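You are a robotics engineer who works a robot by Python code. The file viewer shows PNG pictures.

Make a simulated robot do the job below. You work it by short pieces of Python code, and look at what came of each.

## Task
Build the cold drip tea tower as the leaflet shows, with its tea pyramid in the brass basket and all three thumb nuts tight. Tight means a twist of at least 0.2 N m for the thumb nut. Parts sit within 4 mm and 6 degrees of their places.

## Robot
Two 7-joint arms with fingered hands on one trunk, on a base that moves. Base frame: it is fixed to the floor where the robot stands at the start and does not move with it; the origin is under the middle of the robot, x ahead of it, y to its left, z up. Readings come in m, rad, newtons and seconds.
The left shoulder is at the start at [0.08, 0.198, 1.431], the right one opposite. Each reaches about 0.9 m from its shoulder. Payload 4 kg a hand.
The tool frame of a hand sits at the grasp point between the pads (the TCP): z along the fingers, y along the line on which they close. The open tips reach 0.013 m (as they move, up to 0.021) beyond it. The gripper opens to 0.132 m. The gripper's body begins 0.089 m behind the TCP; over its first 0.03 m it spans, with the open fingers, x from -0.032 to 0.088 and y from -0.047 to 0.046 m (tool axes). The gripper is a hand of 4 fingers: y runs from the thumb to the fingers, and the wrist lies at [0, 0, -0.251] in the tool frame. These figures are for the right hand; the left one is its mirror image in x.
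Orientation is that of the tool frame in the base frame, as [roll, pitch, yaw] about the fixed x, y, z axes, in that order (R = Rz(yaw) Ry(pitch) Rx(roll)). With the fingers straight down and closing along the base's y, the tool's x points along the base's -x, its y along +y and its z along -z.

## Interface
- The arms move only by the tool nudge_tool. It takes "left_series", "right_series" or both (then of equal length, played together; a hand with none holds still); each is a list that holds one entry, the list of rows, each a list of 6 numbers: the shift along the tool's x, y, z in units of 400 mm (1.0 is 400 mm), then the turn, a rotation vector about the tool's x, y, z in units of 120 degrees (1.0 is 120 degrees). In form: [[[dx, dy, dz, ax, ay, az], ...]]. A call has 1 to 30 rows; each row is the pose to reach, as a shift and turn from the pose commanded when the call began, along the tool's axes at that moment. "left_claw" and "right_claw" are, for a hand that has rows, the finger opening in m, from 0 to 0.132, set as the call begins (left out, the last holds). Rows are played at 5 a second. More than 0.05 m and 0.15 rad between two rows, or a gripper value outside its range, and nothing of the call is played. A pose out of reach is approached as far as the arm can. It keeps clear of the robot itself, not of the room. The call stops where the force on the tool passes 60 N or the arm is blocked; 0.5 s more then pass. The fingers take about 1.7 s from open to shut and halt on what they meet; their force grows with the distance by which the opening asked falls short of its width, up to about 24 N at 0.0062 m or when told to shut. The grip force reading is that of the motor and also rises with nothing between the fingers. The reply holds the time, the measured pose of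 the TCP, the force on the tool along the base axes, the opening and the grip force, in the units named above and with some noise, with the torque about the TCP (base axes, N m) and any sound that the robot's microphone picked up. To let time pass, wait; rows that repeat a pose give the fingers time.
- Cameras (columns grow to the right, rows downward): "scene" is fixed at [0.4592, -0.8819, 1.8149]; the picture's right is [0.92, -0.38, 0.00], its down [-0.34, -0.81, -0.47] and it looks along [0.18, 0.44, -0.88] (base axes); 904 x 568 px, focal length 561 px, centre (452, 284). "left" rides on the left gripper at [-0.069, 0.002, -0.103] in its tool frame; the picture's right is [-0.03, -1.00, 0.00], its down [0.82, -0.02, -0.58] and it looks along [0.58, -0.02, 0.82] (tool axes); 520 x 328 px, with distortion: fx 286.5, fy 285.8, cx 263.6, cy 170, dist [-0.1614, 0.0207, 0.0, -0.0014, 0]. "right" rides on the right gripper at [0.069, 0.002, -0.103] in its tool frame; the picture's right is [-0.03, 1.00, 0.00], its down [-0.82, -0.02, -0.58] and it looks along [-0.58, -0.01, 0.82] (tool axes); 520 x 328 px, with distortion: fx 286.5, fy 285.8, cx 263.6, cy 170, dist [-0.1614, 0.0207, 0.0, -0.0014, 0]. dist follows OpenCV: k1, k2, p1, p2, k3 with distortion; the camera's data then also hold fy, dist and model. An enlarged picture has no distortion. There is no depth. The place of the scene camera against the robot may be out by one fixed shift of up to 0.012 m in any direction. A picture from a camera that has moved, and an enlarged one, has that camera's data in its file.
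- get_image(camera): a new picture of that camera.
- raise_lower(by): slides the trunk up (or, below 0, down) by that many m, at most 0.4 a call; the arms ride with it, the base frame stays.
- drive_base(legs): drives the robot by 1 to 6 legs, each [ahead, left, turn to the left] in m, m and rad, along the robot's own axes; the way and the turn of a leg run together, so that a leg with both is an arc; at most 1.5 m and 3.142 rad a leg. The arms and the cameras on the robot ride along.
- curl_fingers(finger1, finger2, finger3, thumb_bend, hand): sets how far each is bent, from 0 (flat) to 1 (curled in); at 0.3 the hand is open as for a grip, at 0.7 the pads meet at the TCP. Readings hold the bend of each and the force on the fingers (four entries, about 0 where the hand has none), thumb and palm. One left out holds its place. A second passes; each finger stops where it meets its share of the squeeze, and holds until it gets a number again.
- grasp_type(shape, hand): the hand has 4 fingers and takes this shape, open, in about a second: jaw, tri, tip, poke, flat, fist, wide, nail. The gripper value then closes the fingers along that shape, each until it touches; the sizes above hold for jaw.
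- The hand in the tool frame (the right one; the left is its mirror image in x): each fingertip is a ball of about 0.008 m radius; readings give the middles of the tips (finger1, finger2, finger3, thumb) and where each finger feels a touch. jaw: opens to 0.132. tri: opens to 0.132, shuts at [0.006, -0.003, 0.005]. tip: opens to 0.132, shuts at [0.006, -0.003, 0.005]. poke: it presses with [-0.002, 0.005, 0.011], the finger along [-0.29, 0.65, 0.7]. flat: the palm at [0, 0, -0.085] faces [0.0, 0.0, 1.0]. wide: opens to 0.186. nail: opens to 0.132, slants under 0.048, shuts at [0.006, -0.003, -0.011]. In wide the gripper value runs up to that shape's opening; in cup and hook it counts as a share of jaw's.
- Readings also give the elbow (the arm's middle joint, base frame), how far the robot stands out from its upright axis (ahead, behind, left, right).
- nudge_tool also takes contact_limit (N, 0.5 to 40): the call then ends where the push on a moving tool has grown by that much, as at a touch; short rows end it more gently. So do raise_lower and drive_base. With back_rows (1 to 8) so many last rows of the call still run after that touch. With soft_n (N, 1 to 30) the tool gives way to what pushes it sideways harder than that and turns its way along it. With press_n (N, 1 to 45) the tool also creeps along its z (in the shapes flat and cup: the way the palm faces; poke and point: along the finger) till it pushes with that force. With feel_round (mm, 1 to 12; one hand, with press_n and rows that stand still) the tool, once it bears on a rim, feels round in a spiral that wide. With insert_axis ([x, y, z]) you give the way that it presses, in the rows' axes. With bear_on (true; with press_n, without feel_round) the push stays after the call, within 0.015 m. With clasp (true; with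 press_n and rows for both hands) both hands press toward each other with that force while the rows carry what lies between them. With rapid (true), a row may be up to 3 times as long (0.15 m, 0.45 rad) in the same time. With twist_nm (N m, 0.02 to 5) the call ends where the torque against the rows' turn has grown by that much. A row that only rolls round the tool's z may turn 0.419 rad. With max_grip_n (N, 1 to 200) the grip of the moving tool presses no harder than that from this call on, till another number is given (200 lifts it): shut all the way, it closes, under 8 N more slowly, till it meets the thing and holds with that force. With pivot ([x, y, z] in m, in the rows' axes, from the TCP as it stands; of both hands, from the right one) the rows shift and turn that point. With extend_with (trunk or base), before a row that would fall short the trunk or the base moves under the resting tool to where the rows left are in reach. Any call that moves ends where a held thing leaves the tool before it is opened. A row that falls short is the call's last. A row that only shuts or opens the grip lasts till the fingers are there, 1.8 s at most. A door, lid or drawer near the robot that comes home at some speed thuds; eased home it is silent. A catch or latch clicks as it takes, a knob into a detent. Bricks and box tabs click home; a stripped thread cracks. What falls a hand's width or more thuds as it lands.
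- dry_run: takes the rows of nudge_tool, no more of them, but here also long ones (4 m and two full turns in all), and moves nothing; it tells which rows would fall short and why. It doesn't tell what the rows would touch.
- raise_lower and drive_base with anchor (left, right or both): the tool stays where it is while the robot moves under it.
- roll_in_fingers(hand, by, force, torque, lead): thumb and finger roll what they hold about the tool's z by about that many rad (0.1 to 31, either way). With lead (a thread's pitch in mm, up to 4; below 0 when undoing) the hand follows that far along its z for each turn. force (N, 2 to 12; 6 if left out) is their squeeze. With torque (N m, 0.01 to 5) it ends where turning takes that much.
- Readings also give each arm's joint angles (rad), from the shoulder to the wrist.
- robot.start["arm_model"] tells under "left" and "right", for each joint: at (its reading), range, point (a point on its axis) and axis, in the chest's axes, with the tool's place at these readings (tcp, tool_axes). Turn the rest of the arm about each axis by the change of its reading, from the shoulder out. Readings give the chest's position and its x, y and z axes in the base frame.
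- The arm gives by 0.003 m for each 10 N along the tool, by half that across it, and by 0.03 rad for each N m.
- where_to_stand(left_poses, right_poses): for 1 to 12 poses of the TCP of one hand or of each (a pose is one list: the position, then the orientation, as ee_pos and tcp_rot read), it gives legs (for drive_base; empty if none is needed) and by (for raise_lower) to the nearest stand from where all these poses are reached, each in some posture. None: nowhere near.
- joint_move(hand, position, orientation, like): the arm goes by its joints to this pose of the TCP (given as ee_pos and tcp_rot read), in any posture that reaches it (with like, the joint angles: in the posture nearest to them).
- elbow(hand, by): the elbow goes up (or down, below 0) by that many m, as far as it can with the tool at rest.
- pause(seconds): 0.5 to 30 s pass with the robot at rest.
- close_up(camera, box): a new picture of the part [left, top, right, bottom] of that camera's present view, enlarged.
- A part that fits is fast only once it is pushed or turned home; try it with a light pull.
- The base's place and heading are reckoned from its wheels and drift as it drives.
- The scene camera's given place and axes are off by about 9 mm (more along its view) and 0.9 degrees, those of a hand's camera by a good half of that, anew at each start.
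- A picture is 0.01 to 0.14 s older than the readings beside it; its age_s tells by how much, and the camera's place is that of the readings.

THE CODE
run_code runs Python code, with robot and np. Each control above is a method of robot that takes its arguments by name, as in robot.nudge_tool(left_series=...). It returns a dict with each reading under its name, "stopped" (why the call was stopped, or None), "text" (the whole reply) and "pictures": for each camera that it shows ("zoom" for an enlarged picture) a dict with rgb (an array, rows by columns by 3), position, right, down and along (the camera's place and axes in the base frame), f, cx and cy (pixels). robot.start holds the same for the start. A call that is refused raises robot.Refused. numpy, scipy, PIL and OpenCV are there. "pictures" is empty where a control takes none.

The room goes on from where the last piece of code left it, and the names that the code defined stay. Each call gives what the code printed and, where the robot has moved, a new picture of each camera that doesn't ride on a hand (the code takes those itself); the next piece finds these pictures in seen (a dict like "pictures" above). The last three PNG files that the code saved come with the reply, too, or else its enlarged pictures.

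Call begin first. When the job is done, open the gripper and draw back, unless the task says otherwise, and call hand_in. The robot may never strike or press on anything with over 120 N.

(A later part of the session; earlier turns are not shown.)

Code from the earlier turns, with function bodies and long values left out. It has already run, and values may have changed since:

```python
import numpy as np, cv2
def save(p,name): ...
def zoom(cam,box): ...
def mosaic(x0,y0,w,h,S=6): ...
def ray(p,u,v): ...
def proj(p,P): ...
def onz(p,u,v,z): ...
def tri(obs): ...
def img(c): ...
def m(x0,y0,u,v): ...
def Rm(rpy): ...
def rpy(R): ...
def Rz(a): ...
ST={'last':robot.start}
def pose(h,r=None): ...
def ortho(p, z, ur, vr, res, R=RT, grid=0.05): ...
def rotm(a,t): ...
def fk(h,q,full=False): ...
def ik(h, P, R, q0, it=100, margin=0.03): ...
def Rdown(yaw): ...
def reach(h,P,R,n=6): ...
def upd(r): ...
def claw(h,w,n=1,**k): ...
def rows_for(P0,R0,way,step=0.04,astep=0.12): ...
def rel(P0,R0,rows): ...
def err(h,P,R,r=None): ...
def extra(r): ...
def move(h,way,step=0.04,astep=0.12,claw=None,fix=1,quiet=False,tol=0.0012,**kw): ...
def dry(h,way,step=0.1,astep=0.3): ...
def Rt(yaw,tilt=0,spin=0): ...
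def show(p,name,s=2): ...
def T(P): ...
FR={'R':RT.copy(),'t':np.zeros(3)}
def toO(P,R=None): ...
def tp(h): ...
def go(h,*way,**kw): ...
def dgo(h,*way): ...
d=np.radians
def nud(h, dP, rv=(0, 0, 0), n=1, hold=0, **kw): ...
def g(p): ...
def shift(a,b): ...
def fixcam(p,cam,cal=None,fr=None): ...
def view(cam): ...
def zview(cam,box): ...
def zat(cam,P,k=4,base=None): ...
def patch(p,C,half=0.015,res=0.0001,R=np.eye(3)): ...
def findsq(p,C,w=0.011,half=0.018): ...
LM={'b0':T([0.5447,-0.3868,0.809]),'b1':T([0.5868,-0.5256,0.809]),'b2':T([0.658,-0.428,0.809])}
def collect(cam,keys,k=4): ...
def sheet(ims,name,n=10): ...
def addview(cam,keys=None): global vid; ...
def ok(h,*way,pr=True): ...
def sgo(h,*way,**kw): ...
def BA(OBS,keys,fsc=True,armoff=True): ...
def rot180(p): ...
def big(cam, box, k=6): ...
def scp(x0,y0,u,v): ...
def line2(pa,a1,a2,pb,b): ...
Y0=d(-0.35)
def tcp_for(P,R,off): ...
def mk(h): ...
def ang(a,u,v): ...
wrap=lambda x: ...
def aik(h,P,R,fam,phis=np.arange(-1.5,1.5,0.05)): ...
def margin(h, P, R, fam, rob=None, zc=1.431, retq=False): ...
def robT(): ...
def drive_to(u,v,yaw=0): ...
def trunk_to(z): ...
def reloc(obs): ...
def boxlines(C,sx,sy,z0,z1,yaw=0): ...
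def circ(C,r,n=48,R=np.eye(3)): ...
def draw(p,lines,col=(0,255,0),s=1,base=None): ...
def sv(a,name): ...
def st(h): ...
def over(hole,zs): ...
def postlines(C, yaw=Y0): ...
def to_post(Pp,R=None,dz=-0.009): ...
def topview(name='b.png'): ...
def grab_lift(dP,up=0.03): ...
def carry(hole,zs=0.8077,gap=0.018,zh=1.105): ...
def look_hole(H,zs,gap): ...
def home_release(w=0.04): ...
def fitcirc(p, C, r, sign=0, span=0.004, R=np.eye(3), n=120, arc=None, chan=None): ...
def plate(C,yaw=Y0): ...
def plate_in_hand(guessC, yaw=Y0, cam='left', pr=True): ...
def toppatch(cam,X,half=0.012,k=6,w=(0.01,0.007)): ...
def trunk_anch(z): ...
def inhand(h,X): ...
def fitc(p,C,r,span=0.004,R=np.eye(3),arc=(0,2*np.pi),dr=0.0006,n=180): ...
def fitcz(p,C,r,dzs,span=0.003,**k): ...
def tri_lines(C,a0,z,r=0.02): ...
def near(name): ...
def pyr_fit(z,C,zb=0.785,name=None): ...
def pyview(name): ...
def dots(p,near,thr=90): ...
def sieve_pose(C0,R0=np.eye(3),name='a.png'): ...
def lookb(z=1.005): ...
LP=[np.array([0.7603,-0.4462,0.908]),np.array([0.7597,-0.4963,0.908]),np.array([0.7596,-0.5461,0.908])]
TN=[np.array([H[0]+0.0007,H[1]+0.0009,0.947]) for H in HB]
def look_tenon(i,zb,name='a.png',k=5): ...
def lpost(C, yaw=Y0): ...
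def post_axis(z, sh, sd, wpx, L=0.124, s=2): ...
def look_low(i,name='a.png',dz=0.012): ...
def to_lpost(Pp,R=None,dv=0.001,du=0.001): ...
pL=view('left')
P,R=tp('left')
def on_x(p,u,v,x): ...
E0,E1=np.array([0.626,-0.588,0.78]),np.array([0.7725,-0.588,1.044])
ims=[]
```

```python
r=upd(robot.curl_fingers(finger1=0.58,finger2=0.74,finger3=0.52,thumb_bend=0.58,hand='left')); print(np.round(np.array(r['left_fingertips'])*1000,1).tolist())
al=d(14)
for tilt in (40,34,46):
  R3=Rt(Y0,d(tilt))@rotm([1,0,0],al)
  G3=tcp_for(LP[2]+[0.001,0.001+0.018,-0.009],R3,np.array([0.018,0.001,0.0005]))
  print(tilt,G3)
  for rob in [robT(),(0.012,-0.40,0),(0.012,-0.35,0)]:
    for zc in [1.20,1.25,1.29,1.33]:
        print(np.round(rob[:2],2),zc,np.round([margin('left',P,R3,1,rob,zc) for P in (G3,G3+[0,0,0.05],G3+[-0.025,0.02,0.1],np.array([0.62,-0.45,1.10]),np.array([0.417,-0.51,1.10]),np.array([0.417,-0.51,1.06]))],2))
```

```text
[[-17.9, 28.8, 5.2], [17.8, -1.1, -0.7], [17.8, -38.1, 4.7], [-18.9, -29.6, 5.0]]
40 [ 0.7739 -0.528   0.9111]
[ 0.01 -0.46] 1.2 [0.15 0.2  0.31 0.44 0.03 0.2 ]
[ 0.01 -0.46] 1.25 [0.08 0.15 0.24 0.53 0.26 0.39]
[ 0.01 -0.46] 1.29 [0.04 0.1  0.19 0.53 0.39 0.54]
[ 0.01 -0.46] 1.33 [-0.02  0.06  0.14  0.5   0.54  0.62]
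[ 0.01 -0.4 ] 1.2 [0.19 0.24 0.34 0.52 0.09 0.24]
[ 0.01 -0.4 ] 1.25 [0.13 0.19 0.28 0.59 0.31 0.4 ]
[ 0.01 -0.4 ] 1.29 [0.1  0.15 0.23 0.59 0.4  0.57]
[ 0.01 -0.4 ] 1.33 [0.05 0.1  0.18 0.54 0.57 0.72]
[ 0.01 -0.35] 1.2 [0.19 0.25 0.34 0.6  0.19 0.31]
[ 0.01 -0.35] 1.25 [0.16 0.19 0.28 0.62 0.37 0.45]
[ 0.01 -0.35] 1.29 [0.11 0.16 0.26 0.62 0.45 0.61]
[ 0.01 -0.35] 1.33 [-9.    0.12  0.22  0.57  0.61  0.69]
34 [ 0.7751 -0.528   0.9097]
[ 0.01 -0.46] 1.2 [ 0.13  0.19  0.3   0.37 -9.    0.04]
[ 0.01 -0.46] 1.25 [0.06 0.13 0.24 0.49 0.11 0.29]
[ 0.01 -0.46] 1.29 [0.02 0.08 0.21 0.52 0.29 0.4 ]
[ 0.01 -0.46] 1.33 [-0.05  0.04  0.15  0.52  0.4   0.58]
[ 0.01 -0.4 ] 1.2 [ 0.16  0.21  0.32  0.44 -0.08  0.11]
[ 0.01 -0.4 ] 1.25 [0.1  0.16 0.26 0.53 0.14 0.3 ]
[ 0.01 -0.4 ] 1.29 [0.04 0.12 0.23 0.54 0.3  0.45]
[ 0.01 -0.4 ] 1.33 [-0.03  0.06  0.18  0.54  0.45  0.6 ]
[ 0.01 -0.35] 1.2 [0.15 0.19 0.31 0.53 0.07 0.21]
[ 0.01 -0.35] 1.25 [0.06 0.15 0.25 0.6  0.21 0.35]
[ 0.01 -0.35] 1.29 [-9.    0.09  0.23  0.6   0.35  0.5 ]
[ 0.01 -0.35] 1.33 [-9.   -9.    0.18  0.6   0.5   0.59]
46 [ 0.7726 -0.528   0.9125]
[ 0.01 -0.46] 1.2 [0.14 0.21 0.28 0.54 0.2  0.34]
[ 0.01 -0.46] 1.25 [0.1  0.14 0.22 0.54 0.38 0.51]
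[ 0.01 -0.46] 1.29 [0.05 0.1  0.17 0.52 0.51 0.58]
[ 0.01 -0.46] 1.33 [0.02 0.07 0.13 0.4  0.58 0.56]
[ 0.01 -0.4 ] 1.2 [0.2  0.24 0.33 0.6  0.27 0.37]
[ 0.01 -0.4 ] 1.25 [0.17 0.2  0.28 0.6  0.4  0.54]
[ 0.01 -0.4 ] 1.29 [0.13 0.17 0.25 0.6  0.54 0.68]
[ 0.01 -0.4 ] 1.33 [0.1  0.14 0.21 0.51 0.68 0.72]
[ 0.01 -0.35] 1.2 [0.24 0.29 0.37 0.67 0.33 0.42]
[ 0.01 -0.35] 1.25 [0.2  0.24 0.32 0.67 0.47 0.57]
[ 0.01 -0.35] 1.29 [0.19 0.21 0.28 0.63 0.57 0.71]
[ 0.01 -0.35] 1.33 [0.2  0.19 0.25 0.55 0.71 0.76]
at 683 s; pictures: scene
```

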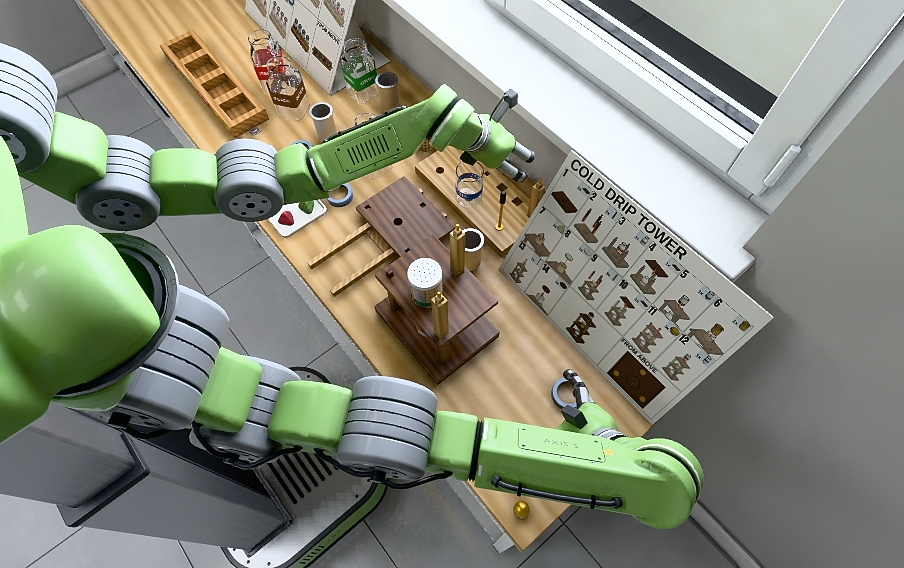

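```python
sgo('right',(np.array([0.33,-0.92,1.0]),Rt(d(80),d(40))))
sgo('left',np.array([0.66,-0.48,1.07]))
drive_to(0.012,-0.365); trunk_to(1.29); print(tp('left')[0],tp('right')[0])
claw('left',0.132,4)
r=sgo('left',(np.array([0.62,-0.37,1.02]),Rt(d(0),d(40))))
o1,i1=collect('left',['f0','f1','f2','r0','r1','r2']); upd(robot.pause(seconds=0.5))
o2,i2=collect('left',['f0','f1','f2','r0','r1','r2'])
obs=[o for o in o1+o2 if o['s']>1.1]
print([(o['key'],round(float(o['s']),2),((o['X']-LM[o['key']])*1000).round(1)[:2].tolist()) for o in o1+o2])
reloc(obs); show(rot180(view('right')),'r.png',2)
```

```text
dry: right hand would fall short: row 1, 2 (row 1: joint 4, 6 at its end (1 is at the shoulder); short by 0.044 m and 0.052 rad; the last pose is in reach with the trunk moved by 0.1 m; with extend_with the robot looks for a place from which the rows are in reach) | right fingertips at the last pose, as now bent (base frame): [[0.512, -0.798, 0.984], [0.508, -0.77, 1.007], [0.655, -0.752, 1.007], [0.659, -0.78, 0.983]]
left at [ 0.6609 -0.479   1.0699] err mm [-0.9 -1.   0.1] deg [-0.1 -0.1 -0.1] F [ 0.6 -0.8 -0.4] w 0.0437
drive None  [ 0.0109 -0.3566 -0.0011]
trunk None  1.2919
[ 0.6668 -0.3891  1.0317] [ 0.4347 -0.7884  0.9216]
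left at [ 0.6212 -0.3696  1.0214] err mm [-1.2 -0.4 -1.4] deg [0.  0.1 0. ] F [ 0.3 -0.4 -0.1] w 0.1316
[('f0', 1.35, [0.1, 2.1]), ('f1', 1.34, [0.5, 2.2]), ('f2', 1.43, [0.2, 2.4]), ('r0', 1.51, [-0.2, 2.8]), ('r1', 1.57, [0.5, 3.1]), ('r2', 1.47, [0.1, 2.9]), ('f0', 1.35, [0.1, 2.1]), ('f1', 1.33, [0.5, 2.1]), ('f2', 1.46, [0.2, 2.6]), ('r0', 1.5, [-0.2, 2.8]), ('r1', 1.58, [0.5, 3.0]), ('r2', 1.46, [0.2, 2.9])]
reloc mm,mm,mrad [0.2056 2.5828 3.0157] rms 0.14467278820726773 12 robot [ 0.0106 -0.3578 -0.0041]
at 693 s; pictures: scene, r.png
```

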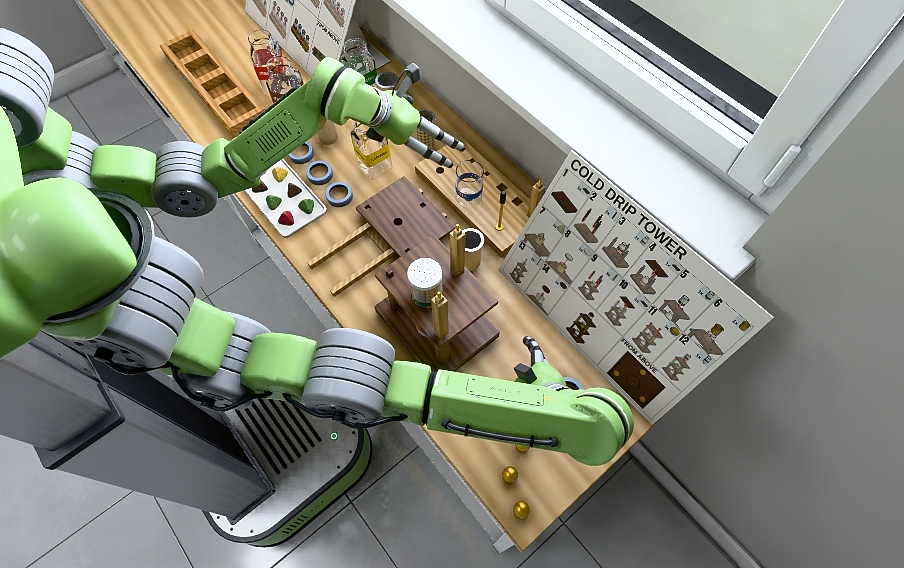

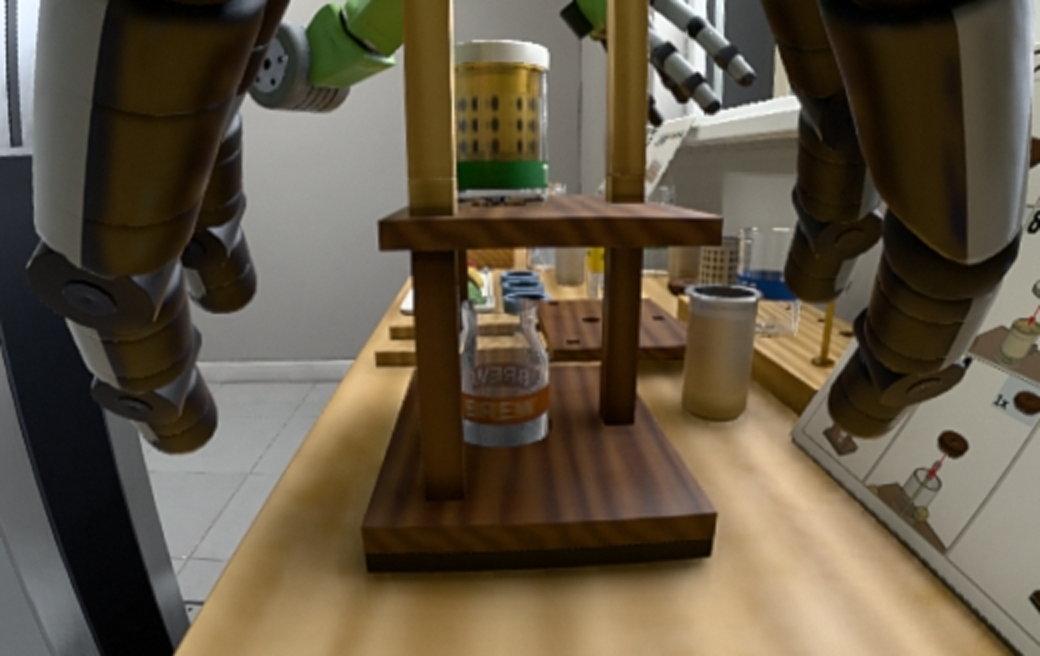

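```python
def mgo(h,*way,**kw):
    r=sgo(h,*way,**kw)
    assert r is not None,'not in reach'
    assert r['stopped'] is None or 'contact_limit' in kw, r['stopped']
    return r
def elb(h): return (FR['R'].T@(np.array(ST['last'][h+'_elbow'])-FR['t'])).round(3)
print(elb('right'),elb('left'))
for P,y,t in [((0.34,-0.80,0.95),70,28),((0.33,-0.80,0.95),60,30),((0.34,-0.80,0.95),75,25),((0.30,-0.76,0.96),50,30)]:
    print(P,y,t,margin('right',P,Rt(d(y),d(t)),1,zc=1.29),ok('right',(np.array(P),Rt(d(y),d(t)))))
```

```text
[ 0.228 -0.715  1.153] [ 0.219 -0.237  1.073]
dry: right hand would fall short: row 2 (row 2: joint 3, 6 at its end (1 is at the shoulder); short by 0.04 m and 0.14 rad; the last pose is in reach with the trunk moved by 0.05 m; with extend_with the robot looks for a place from which the rows are in reach) | right fingertips at the last pose, as now bent (base frame): [[0.483, -0.668, 0.936], [0.485, -0.636, 0.953], [0.633, -0.643, 0.953], [0.631, -0.676, 0.936]]
(0.34, -0.8, 0.95) 70 28 -9 False
dry: right hand would fall short: row 2, 3 (row 2: joint 3, 6 at its end (1 is at the shoulder); short by 0.008 m and 0.035 rad; the last pose is in reach with the trunk moved by 0.05 m; with extend_with the robot looks for a place from which the rows are in reach) | right fingertips at the last pose, as now bent (base frame): [[0.473, -0.657, 0.936], [0.48, -0.627, 0.954], [0.625, -0.659, 0.954], [0.618, -0.69, 0.935]]
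(0.33, -0.8, 0.95) 60 30 -9 False
dry: right hand would fall short: row 2 (row 2: joint 3, 6 at its end (1 is at the shoulder); short by 0.042 m and 0.14 rad; the last pose is in reach with the trunk moved by 0.05 m; with extend_with the robot looks for a place from which the rows are in reach) | right fingertips at the last pose, as now bent (base frame): [[0.485, -0.675, 0.937], [0.483, -0.642, 0.952], [0.631, -0.636, 0.952], [0.633, -0.67, 0.937]]
(0.34, -0.8, 0.95) 75 25 -9 False
dry: right hand would fall short: row 2, 3, 4 (row 2: joint 3, 6 at its end (1 is at the shoulder); short by 0.016 m and 0.07 rad; the last pose is in reach with the trunk moved by 0.05 m; with extend_with the robot looks for a place from which the rows are in reach) | right fingertips at the last pose, as now bent (base frame): [[0.434, -0.615, 0.945], [0.446, -0.586, 0.963], [0.583, -0.643, 0.964], [0.571, -0.673, 0.945]]
(0.3, -0.76, 0.96) 50 30 -9 False
at 693 s; pictures: scene
```

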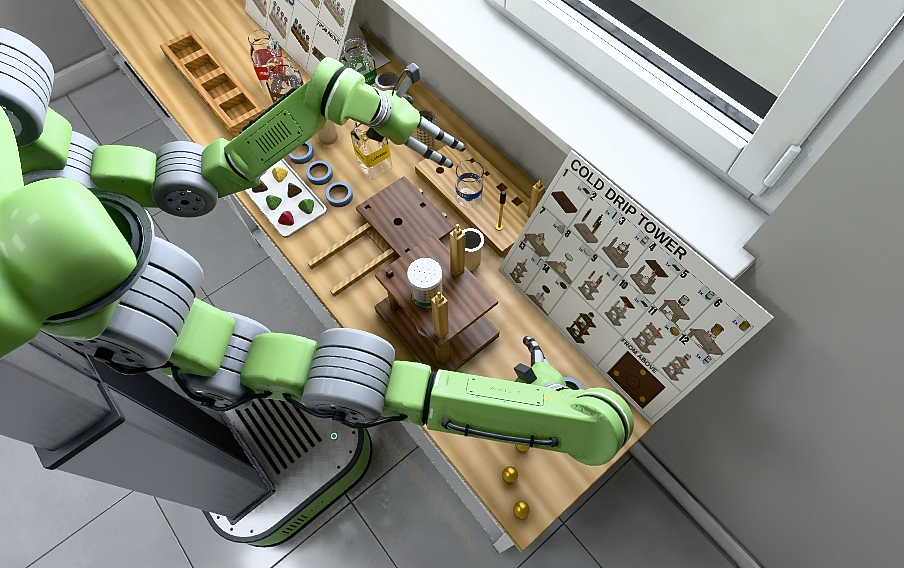

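```python
print('wall',onz(pL,250,81,0.78))
r=upd(robot.curl_fingers(finger1=0.60,finger2=0.74,finger3=0.52,thumb_bend=0.58,hand='left')); print(np.round(np.array(r['left_fingertips'])*1000,1).tolist())
R3=Rt(Y0,d(43))@rotm([1,0,0],al)
F2=np.array([0.018,0.000,0.000])
G3=tcp_for(LP[2]+[0.0025,0.001+0.019,-0.009],R3,F2); print(G3)
print(ok('left',(np.array([0.70,-0.49,1.02]),R3),G3+[-0.015,0.015,0.06],G3+[0,0.004,0.042],G3))
r=mgo('left',(np.array([0.70,-0.49,1.02]),R3),G3+[-0.015,0.015,0.06],step=0.025)
r=mgo('left',G3+[0,0.003,0.042],contact_limit=3,step=0.008); st('left')
show(view('left'),'l.png',2); save(big('scene',[490,110,590,230],6),'a.png')
```

```text
wall [ 0.8458 -0.4843  0.78  ]
[[-18.0, 35.3, 9.4], [18.2, 29.4, 11.1], [17.4, -54.8, 9.1], [-19.0, -45.1, 9.8]]
[ 0.7753 -0.5262  0.9113]
True
left at [ 0.7598 -0.5111  0.9699] err mm [ 0.5 -0.1  1.4] deg [0.3 0.1 0.1] F [-0.7  0.1 -1.1] w 0.0391
left at [ 0.7756 -0.5236  0.9533] err mm [-0.3  0.4 -0. ] deg [0. 0. 0.] F [-0.2 -0.8  0.2] w 0.0391
left P [ 0.7756 -0.5236  0.9533] F [-0.2 -0.8  0.2] T [-0.02 -0.03 -0.01] w 0.0391 gf 0.1 ff [0.1, 0.0, 0.0, 0.1, 0.0, 0.1] bend [0.6, 0.74, 0.52, 0.57] tips [[-0.0185, 0.0247, 0.0059], [0.0174, 0.0011, 0.0012], [0.0184, -0.0371, 0.0052], [-0.0192, -0.0298, 0.0046]]  []
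at 700 s; pictures: scene, l.png, a.png
```

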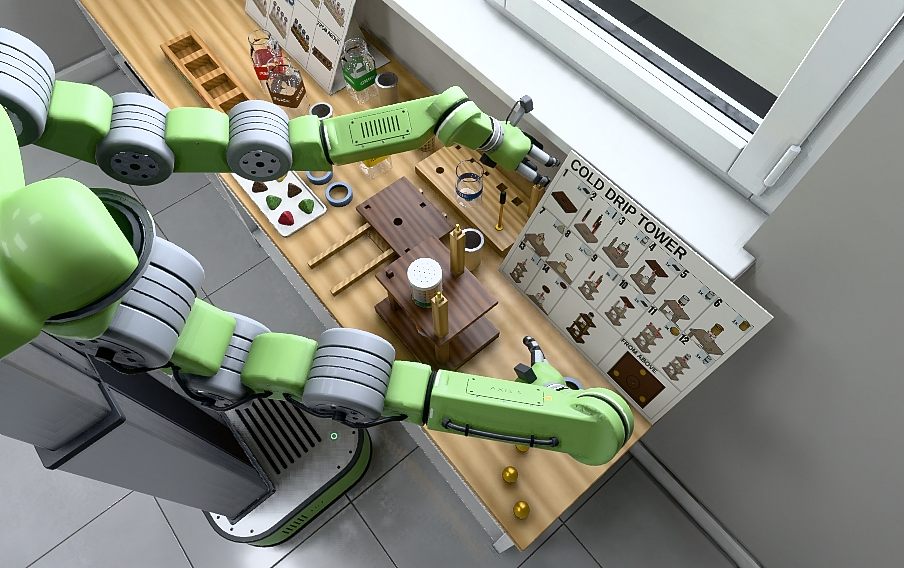

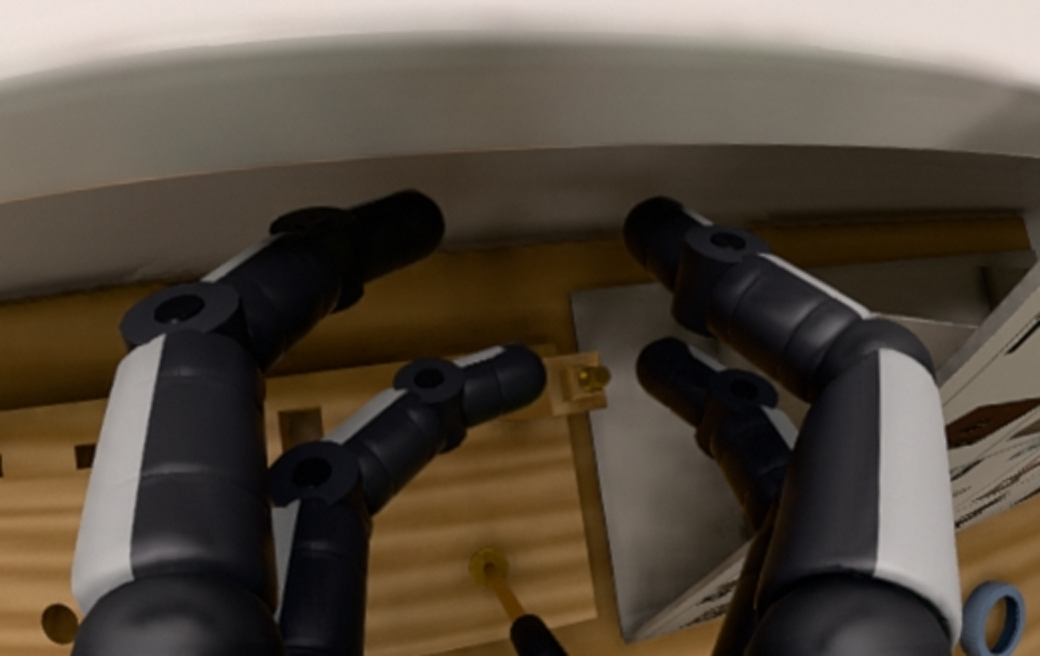

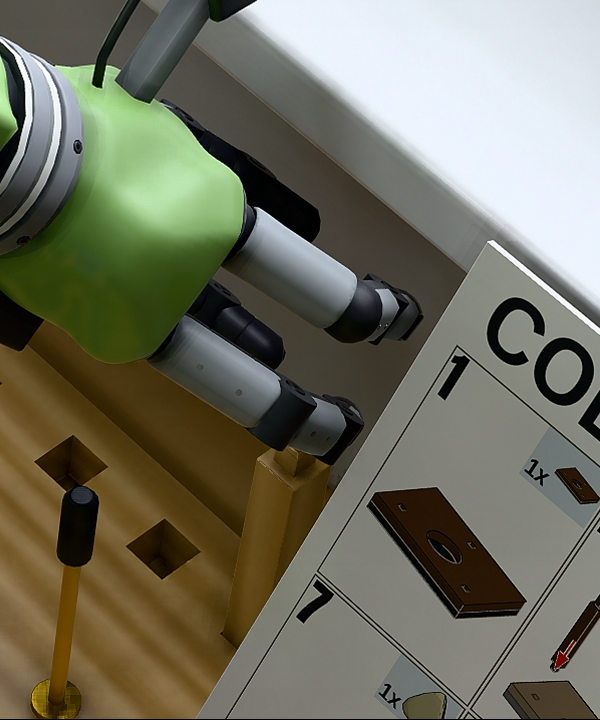

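```python
def tipsT(h):
    P,R=tp(h); return np.array([P+R@t for t in ST['last'][h+'_fingertips']])
z=zview('left',[220,135,393,244]); sv(draw(z,boxlines(LP[2],0.018,0.018,0.908,0.908,Y0)+circ(LP[2]+[0,0,0.0245],0.002),s=2),'b.png')
print(tipsT('left')-LP[2])
```

```text
[[ 0.0376  0.0449  0.0493]
 [ 0.0042  0.0234  0.0324]
 [-0.0005 -0.0146  0.0358]
 [ 0.0278 -0.0075  0.0606]]
at 700 s; pictures: b.png
```

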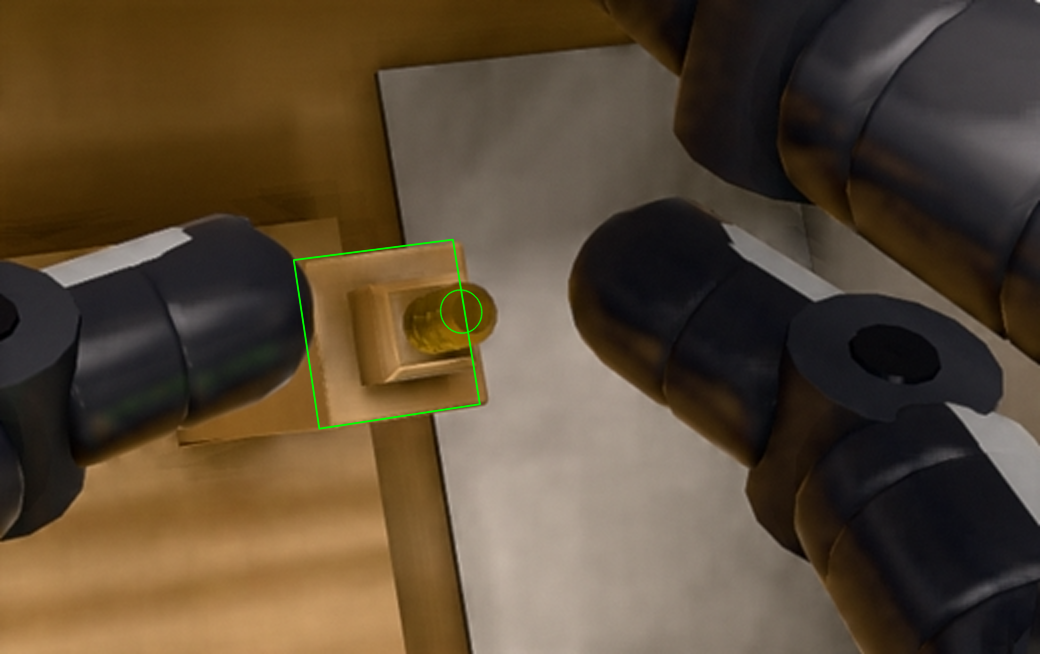

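```python
r=nud('left',[-0.0015,-0.0052,-0.002],n=3,hold=1,contact_limit=3)
r=nud('left',[0,0,-0.020],n=10,hold=1,contact_limit=3); st('left'); print(tipsT('left')-LP[2])
z=zview('left',[220,135,393,244]); sv(draw(z,boxlines(LP[2],0.018,0.018,0.908,0.908,Y0)+circ(LP[2]+[0,0,0.0245],0.002),s=2),'b.png')
save(big('scene',[500,140,580,220],6),'a.png')
```

```text
left P [ 0.7731 -0.5275  0.9335] F [-0.7  0.  -0.4] T [-0.02 -0.    0.  ] w 0.0391 gf 0.1 ff [0.0, 0.0, 0.0, 0.1, 0.1, 0.1] bend [0.6, 0.74, 0.52, 0.57] tips [[-0.0185, 0.0247, 0.0059], [0.0174, 0.0011, 0.0012], [0.0184, -0.0371, 0.0052], [-0.0192, -0.0298, 0.0046]]  []
[[ 0.0352  0.041   0.0295]
 [ 0.0018  0.0194  0.0126]
 [-0.003  -0.0186  0.016 ]
 [ 0.0253 -0.0114  0.0408]]
at 704 s; pictures: scene, b.png, a.png
```

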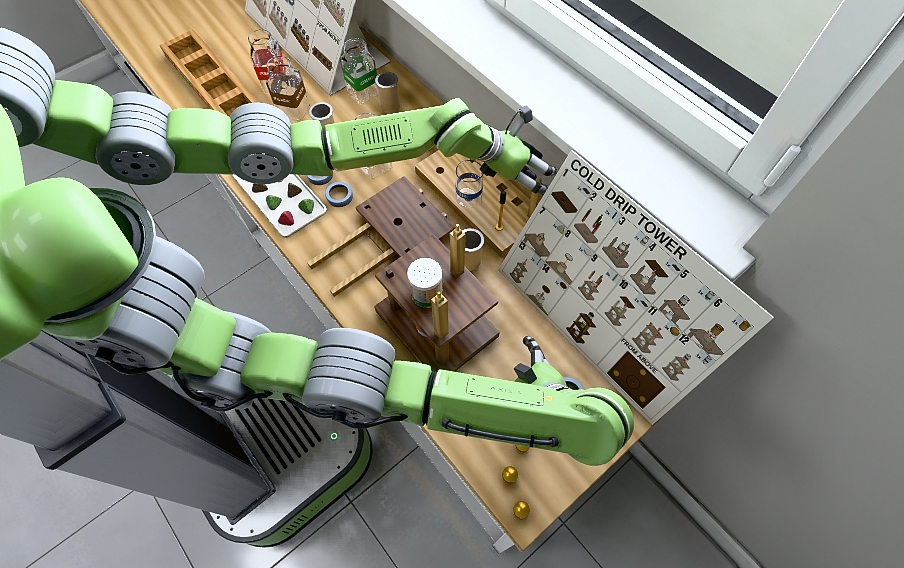

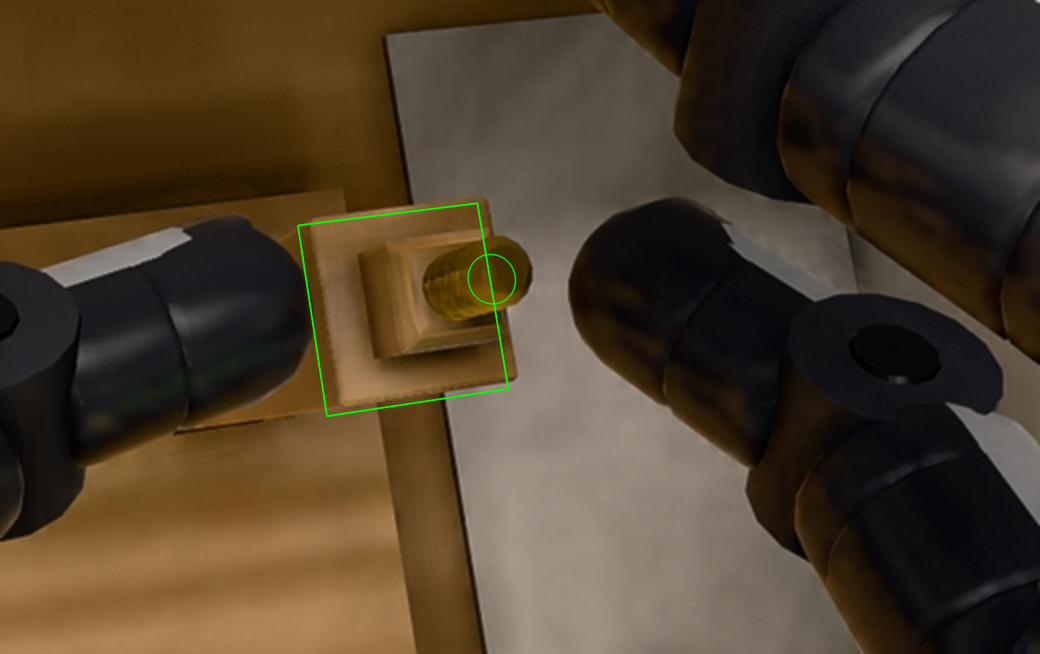

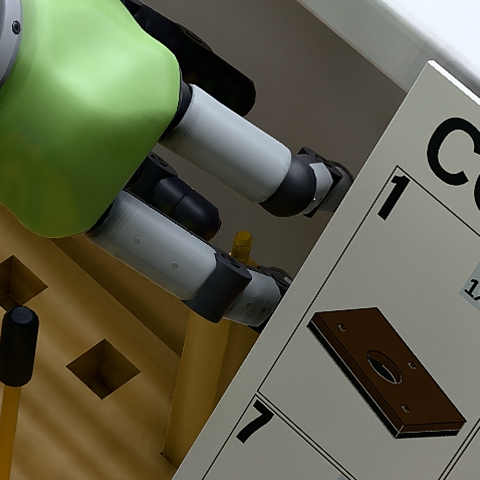

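```python
r=nud('left',[0.0006,-0.0015,-0.002],n=2,hold=1,contact_limit=3)
r=nud('left',[0,0,-0.022],n=12,hold=1,contact_limit=3); st('left'); print(tipsT('left')-LP[2])
z=zview('left',[220,135,393,244]); sv(draw(z,boxlines(LP[2],0.018,0.018,0.908,0.908,Y0)+circ(LP[2]+[0,0,0.0245],0.002),s=2),'b.png')
save(big('scene',[490,140,570,230],6),'a.png')
```

```text
left P [ 0.7752 -0.5287  0.9076] F [-0.1 -0.1  0.6] T [-0.02 -0.02  0.01] w 0.0391 gf 0.0 ff [0.0, 0.0, 0.1, 0.0, 0.0, 0.0] bend [0.6, 0.74, 0.52, 0.57] tips [[-0.0185, 0.0247, 0.0059], [0.0174, 0.0011, 0.0012], [0.0184, -0.0371, 0.0052], [-0.0192, -0.0298, 0.0046]]  []
[[ 0.0373  0.0398  0.0036]
 [ 0.0039  0.0182 -0.0133]
 [-0.0008 -0.0198 -0.0099]
 [ 0.0275 -0.0126  0.0149]]
at 707 s; pictures: scene, b.png, a.png
```

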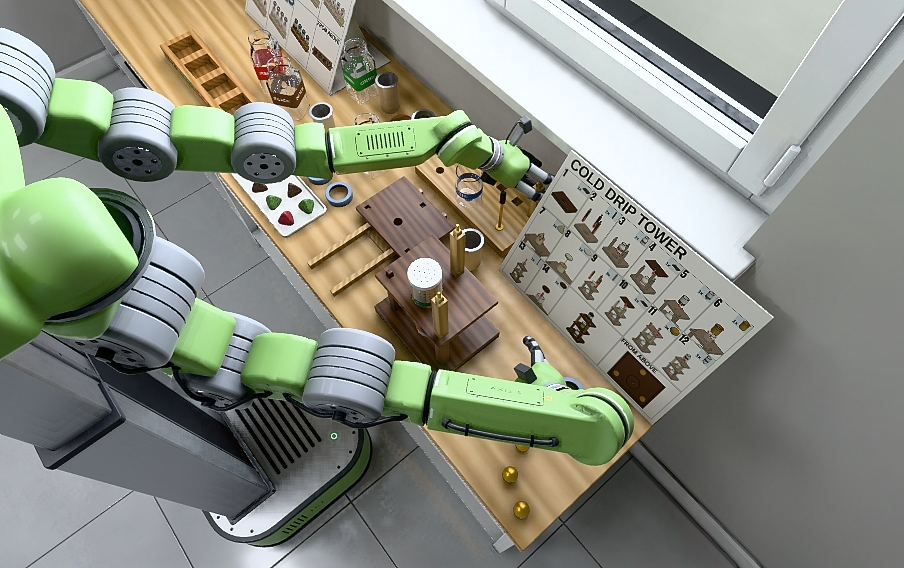

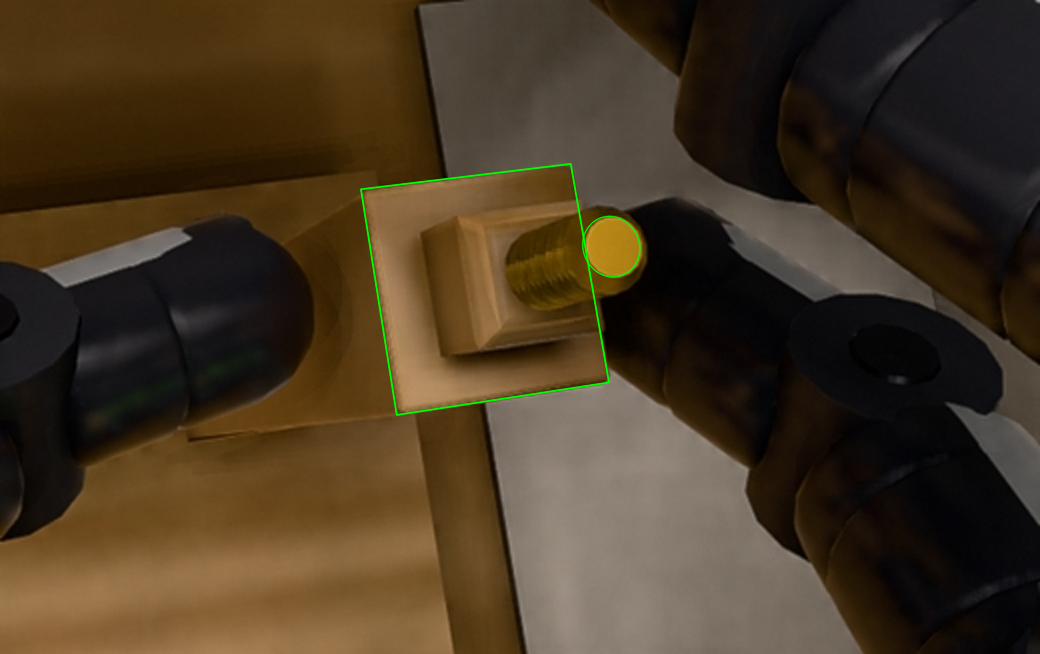

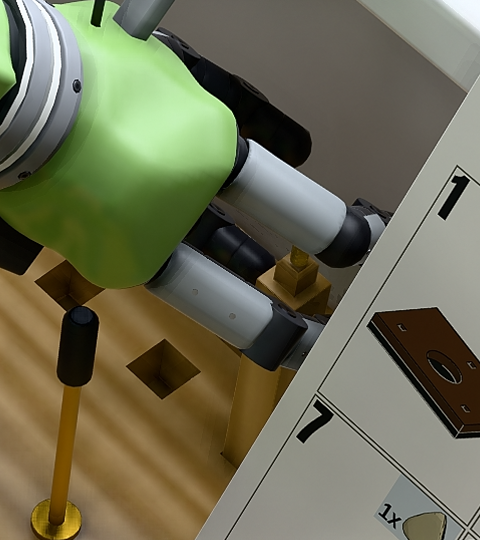

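```python
r=nud('left',[-0.0018,-0.0005,0.001],n=1,hold=1,contact_limit=3)
def curl(h,**k):
    r=upd(robot.curl_fingers(hand=h,**k)); print(k,'bend',r[h+'_bend'],'ff',r[h+'_finger forces'],'F',np.round(FR['R'].T@r[h+'_ft_force'],1),'touch',r.get(h+'_touch'),extra(r)); return r
curl('left',finger3=0.55); print((tipsT('left')-LP[2])[1:3])
curl('left',finger3=0.59,finger2=0.75); print((tipsT('left')-LP[2])[1:3])
z=zview('left',[220,135,393,244]); sv(draw(z,boxlines(LP[2],0.018,0.018,0.908,0.908,Y0)+circ(LP[2]+[0,0,0.0245],0.002),s=2),'b.png')
```

```text
{'finger3': 0.55} bend [0.6, 0.74, 0.55, 0.57] ff [0.0, 0.0, 0.0, 0.1, 0.0, 0.0] F [-0.9 -1.  -0.5] touch None 
[[ 0.0011  0.017  -0.0123]
 [-0.0036 -0.0174 -0.0096]]
{'finger3': 0.59, 'finger2': 0.75} bend [0.6, 0.74, 0.58, 0.57] ff [0.0, 5.8, 6.2, 0.1, 0.0, 0.1] F [ 0.4 -0.1  0.3] touch [None, [0.0177, -0.0038, 0.0015], [0.0189, -0.0218, 0.0055], None] 
[[-0.0008  0.0178 -0.0114]
 [-0.001  -0.0117 -0.0107]]
at 710 s; pictures: scene, b.png
```

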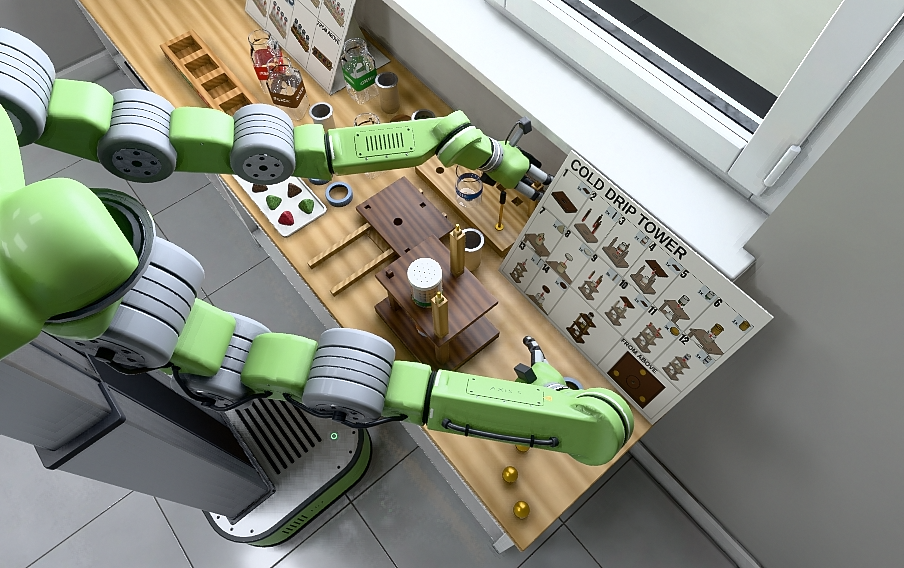

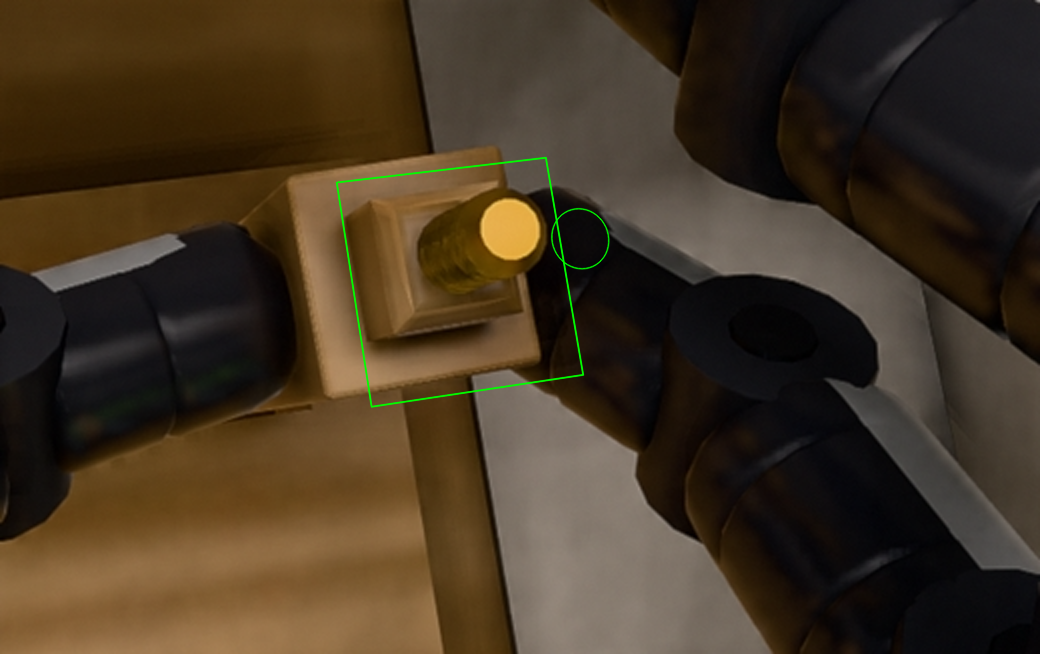

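```python
curl('left',finger3=0.61,finger2=0.77); print((tipsT('left')-LP[2])[1:3])
z=zview('left',[220,135,393,244]); show(z,'c.png')
r=nud('left',[0,0.001,0.036],n=12,hold=1,contact_limit=6); st('left')
z=zview('left',[220,135,393,244]); show(z,'b.png')
save(big('scene',[490,130,570,230],6),'a.png')
```

```text
{'finger3': 0.61, 'finger2': 0.77} bend [0.6, 0.75, 0.58, 0.57] ff [0.0, 7.4, 7.9, 0.0, 0.0, 0.1] F [-0.2 -0.8  0.3] touch [None, [0.0171, -0.004, 0.0025], [0.0185, -0.0231, 0.0051], None] 
[[-0.002   0.017  -0.0106]
 [-0.0008 -0.013  -0.0112]]
left P [ 0.7714 -0.5274  0.9443] F [-0.2 -0.2 -0.1] T [0.03 0.01 0.  ] w 0.0392 gf 8.2 ff [0.0, 8.5, 8.5, 0.0, 0.0, 0.0] bend [0.6, 0.75, 0.58, 0.57] tips [[-0.0185, 0.0247, 0.0059], [0.0184, 0.0003, -0.0023], [0.0179, -0.0284, 0.0065], [-0.0192, -0.0298, 0.0046]]  [('left_touch', [None, [0.0158, -0.0054, 0.0032], [0.0194, -0.0229, 0.0049], None])]
at 713 s; pictures: scene, c.png, b.png, a.png
```

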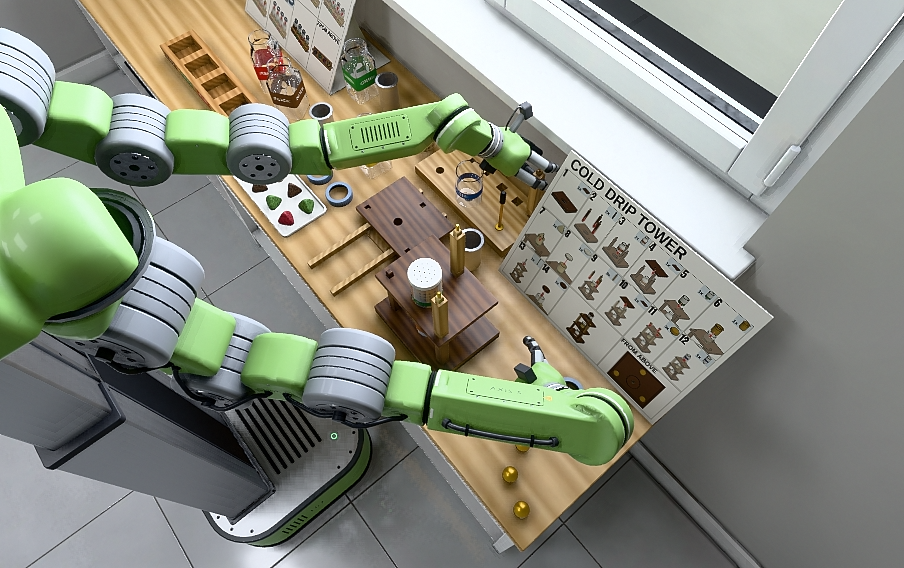

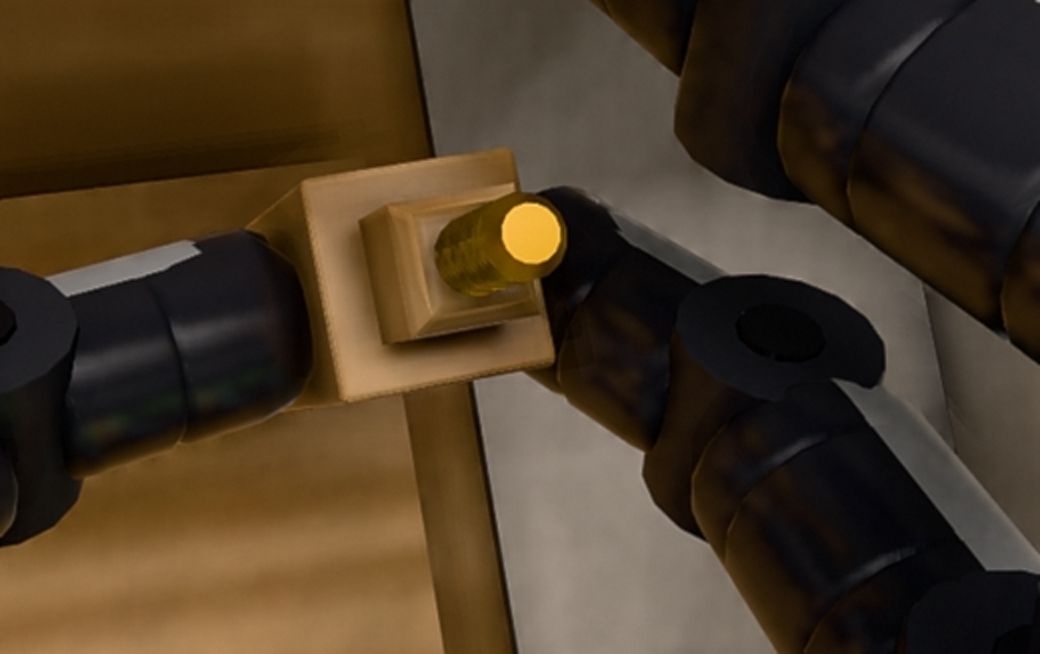

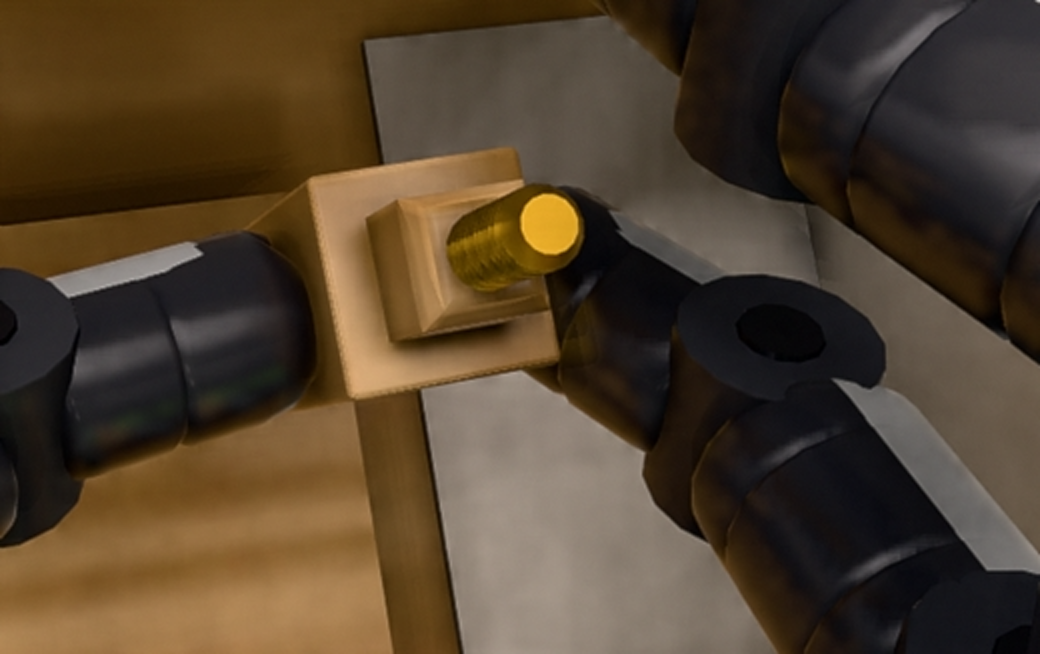

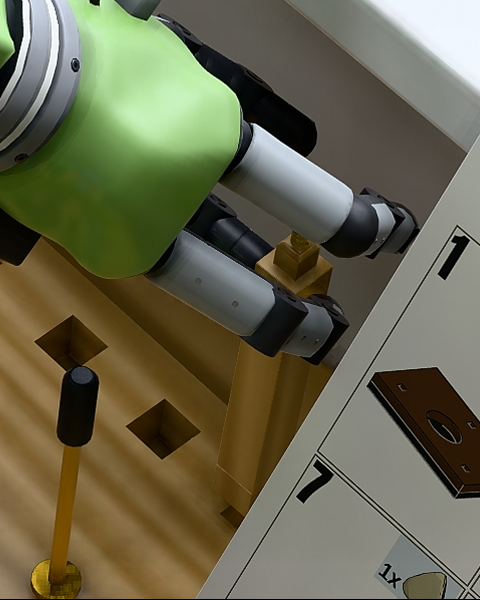

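```python
P=tp('left')[0]
OF3=P-np.array([0.760,-0.5445,0.784+0.0367]); print(OF3)
r=mgo('left',(P+[-0.006,0.02,0.004],R3),P+[-0.03,0.03,0.008],np.array([P[0]-0.032,P[1]+0.03,1.10]),np.array([0.60,-0.45,1.10]),np.array([0.44,-0.46,1.10]),np.array([TN[0][0]+OF3[0],TN[0][1]+OF3[1],1.10]),step=0.02); st('left')
z=zview('left',[220,135,393,244]); show(z,'b.png'); show(view('left'),'l.png'); show(rot180(view('right')),'r.png')
```

```text
[0.0114 0.0171 0.1236]
left at [ 0.4175 -0.5084  1.0998] err mm [ 0.2 -1.3  0.2] deg [0.1 0.  0.4] F [ 0.2  0.9 -0.4] w 0.0392
left P [ 0.4175 -0.5084  1.0998] F [ 0.2  0.9 -0.4] T [0.   0.01 0.  ] w 0.0392 gf 8.9 ff [0.0, 8.7, 8.7, 0.1, 0.0, 0.1] bend [0.6, 0.75, 0.58, 0.57] tips [[-0.0185, 0.0247, 0.0059], [0.0184, 0.0003, -0.0023], [0.0179, -0.0284, 0.0065], [-0.0192, -0.0298, 0.0046]]  [('left_touch', [None, [0.0169, -0.0054, 0.0022], [0.0183, -0.0235, 0.0061], None])]
at 722 s; pictures: scene, b.png, l.png, r.png
```

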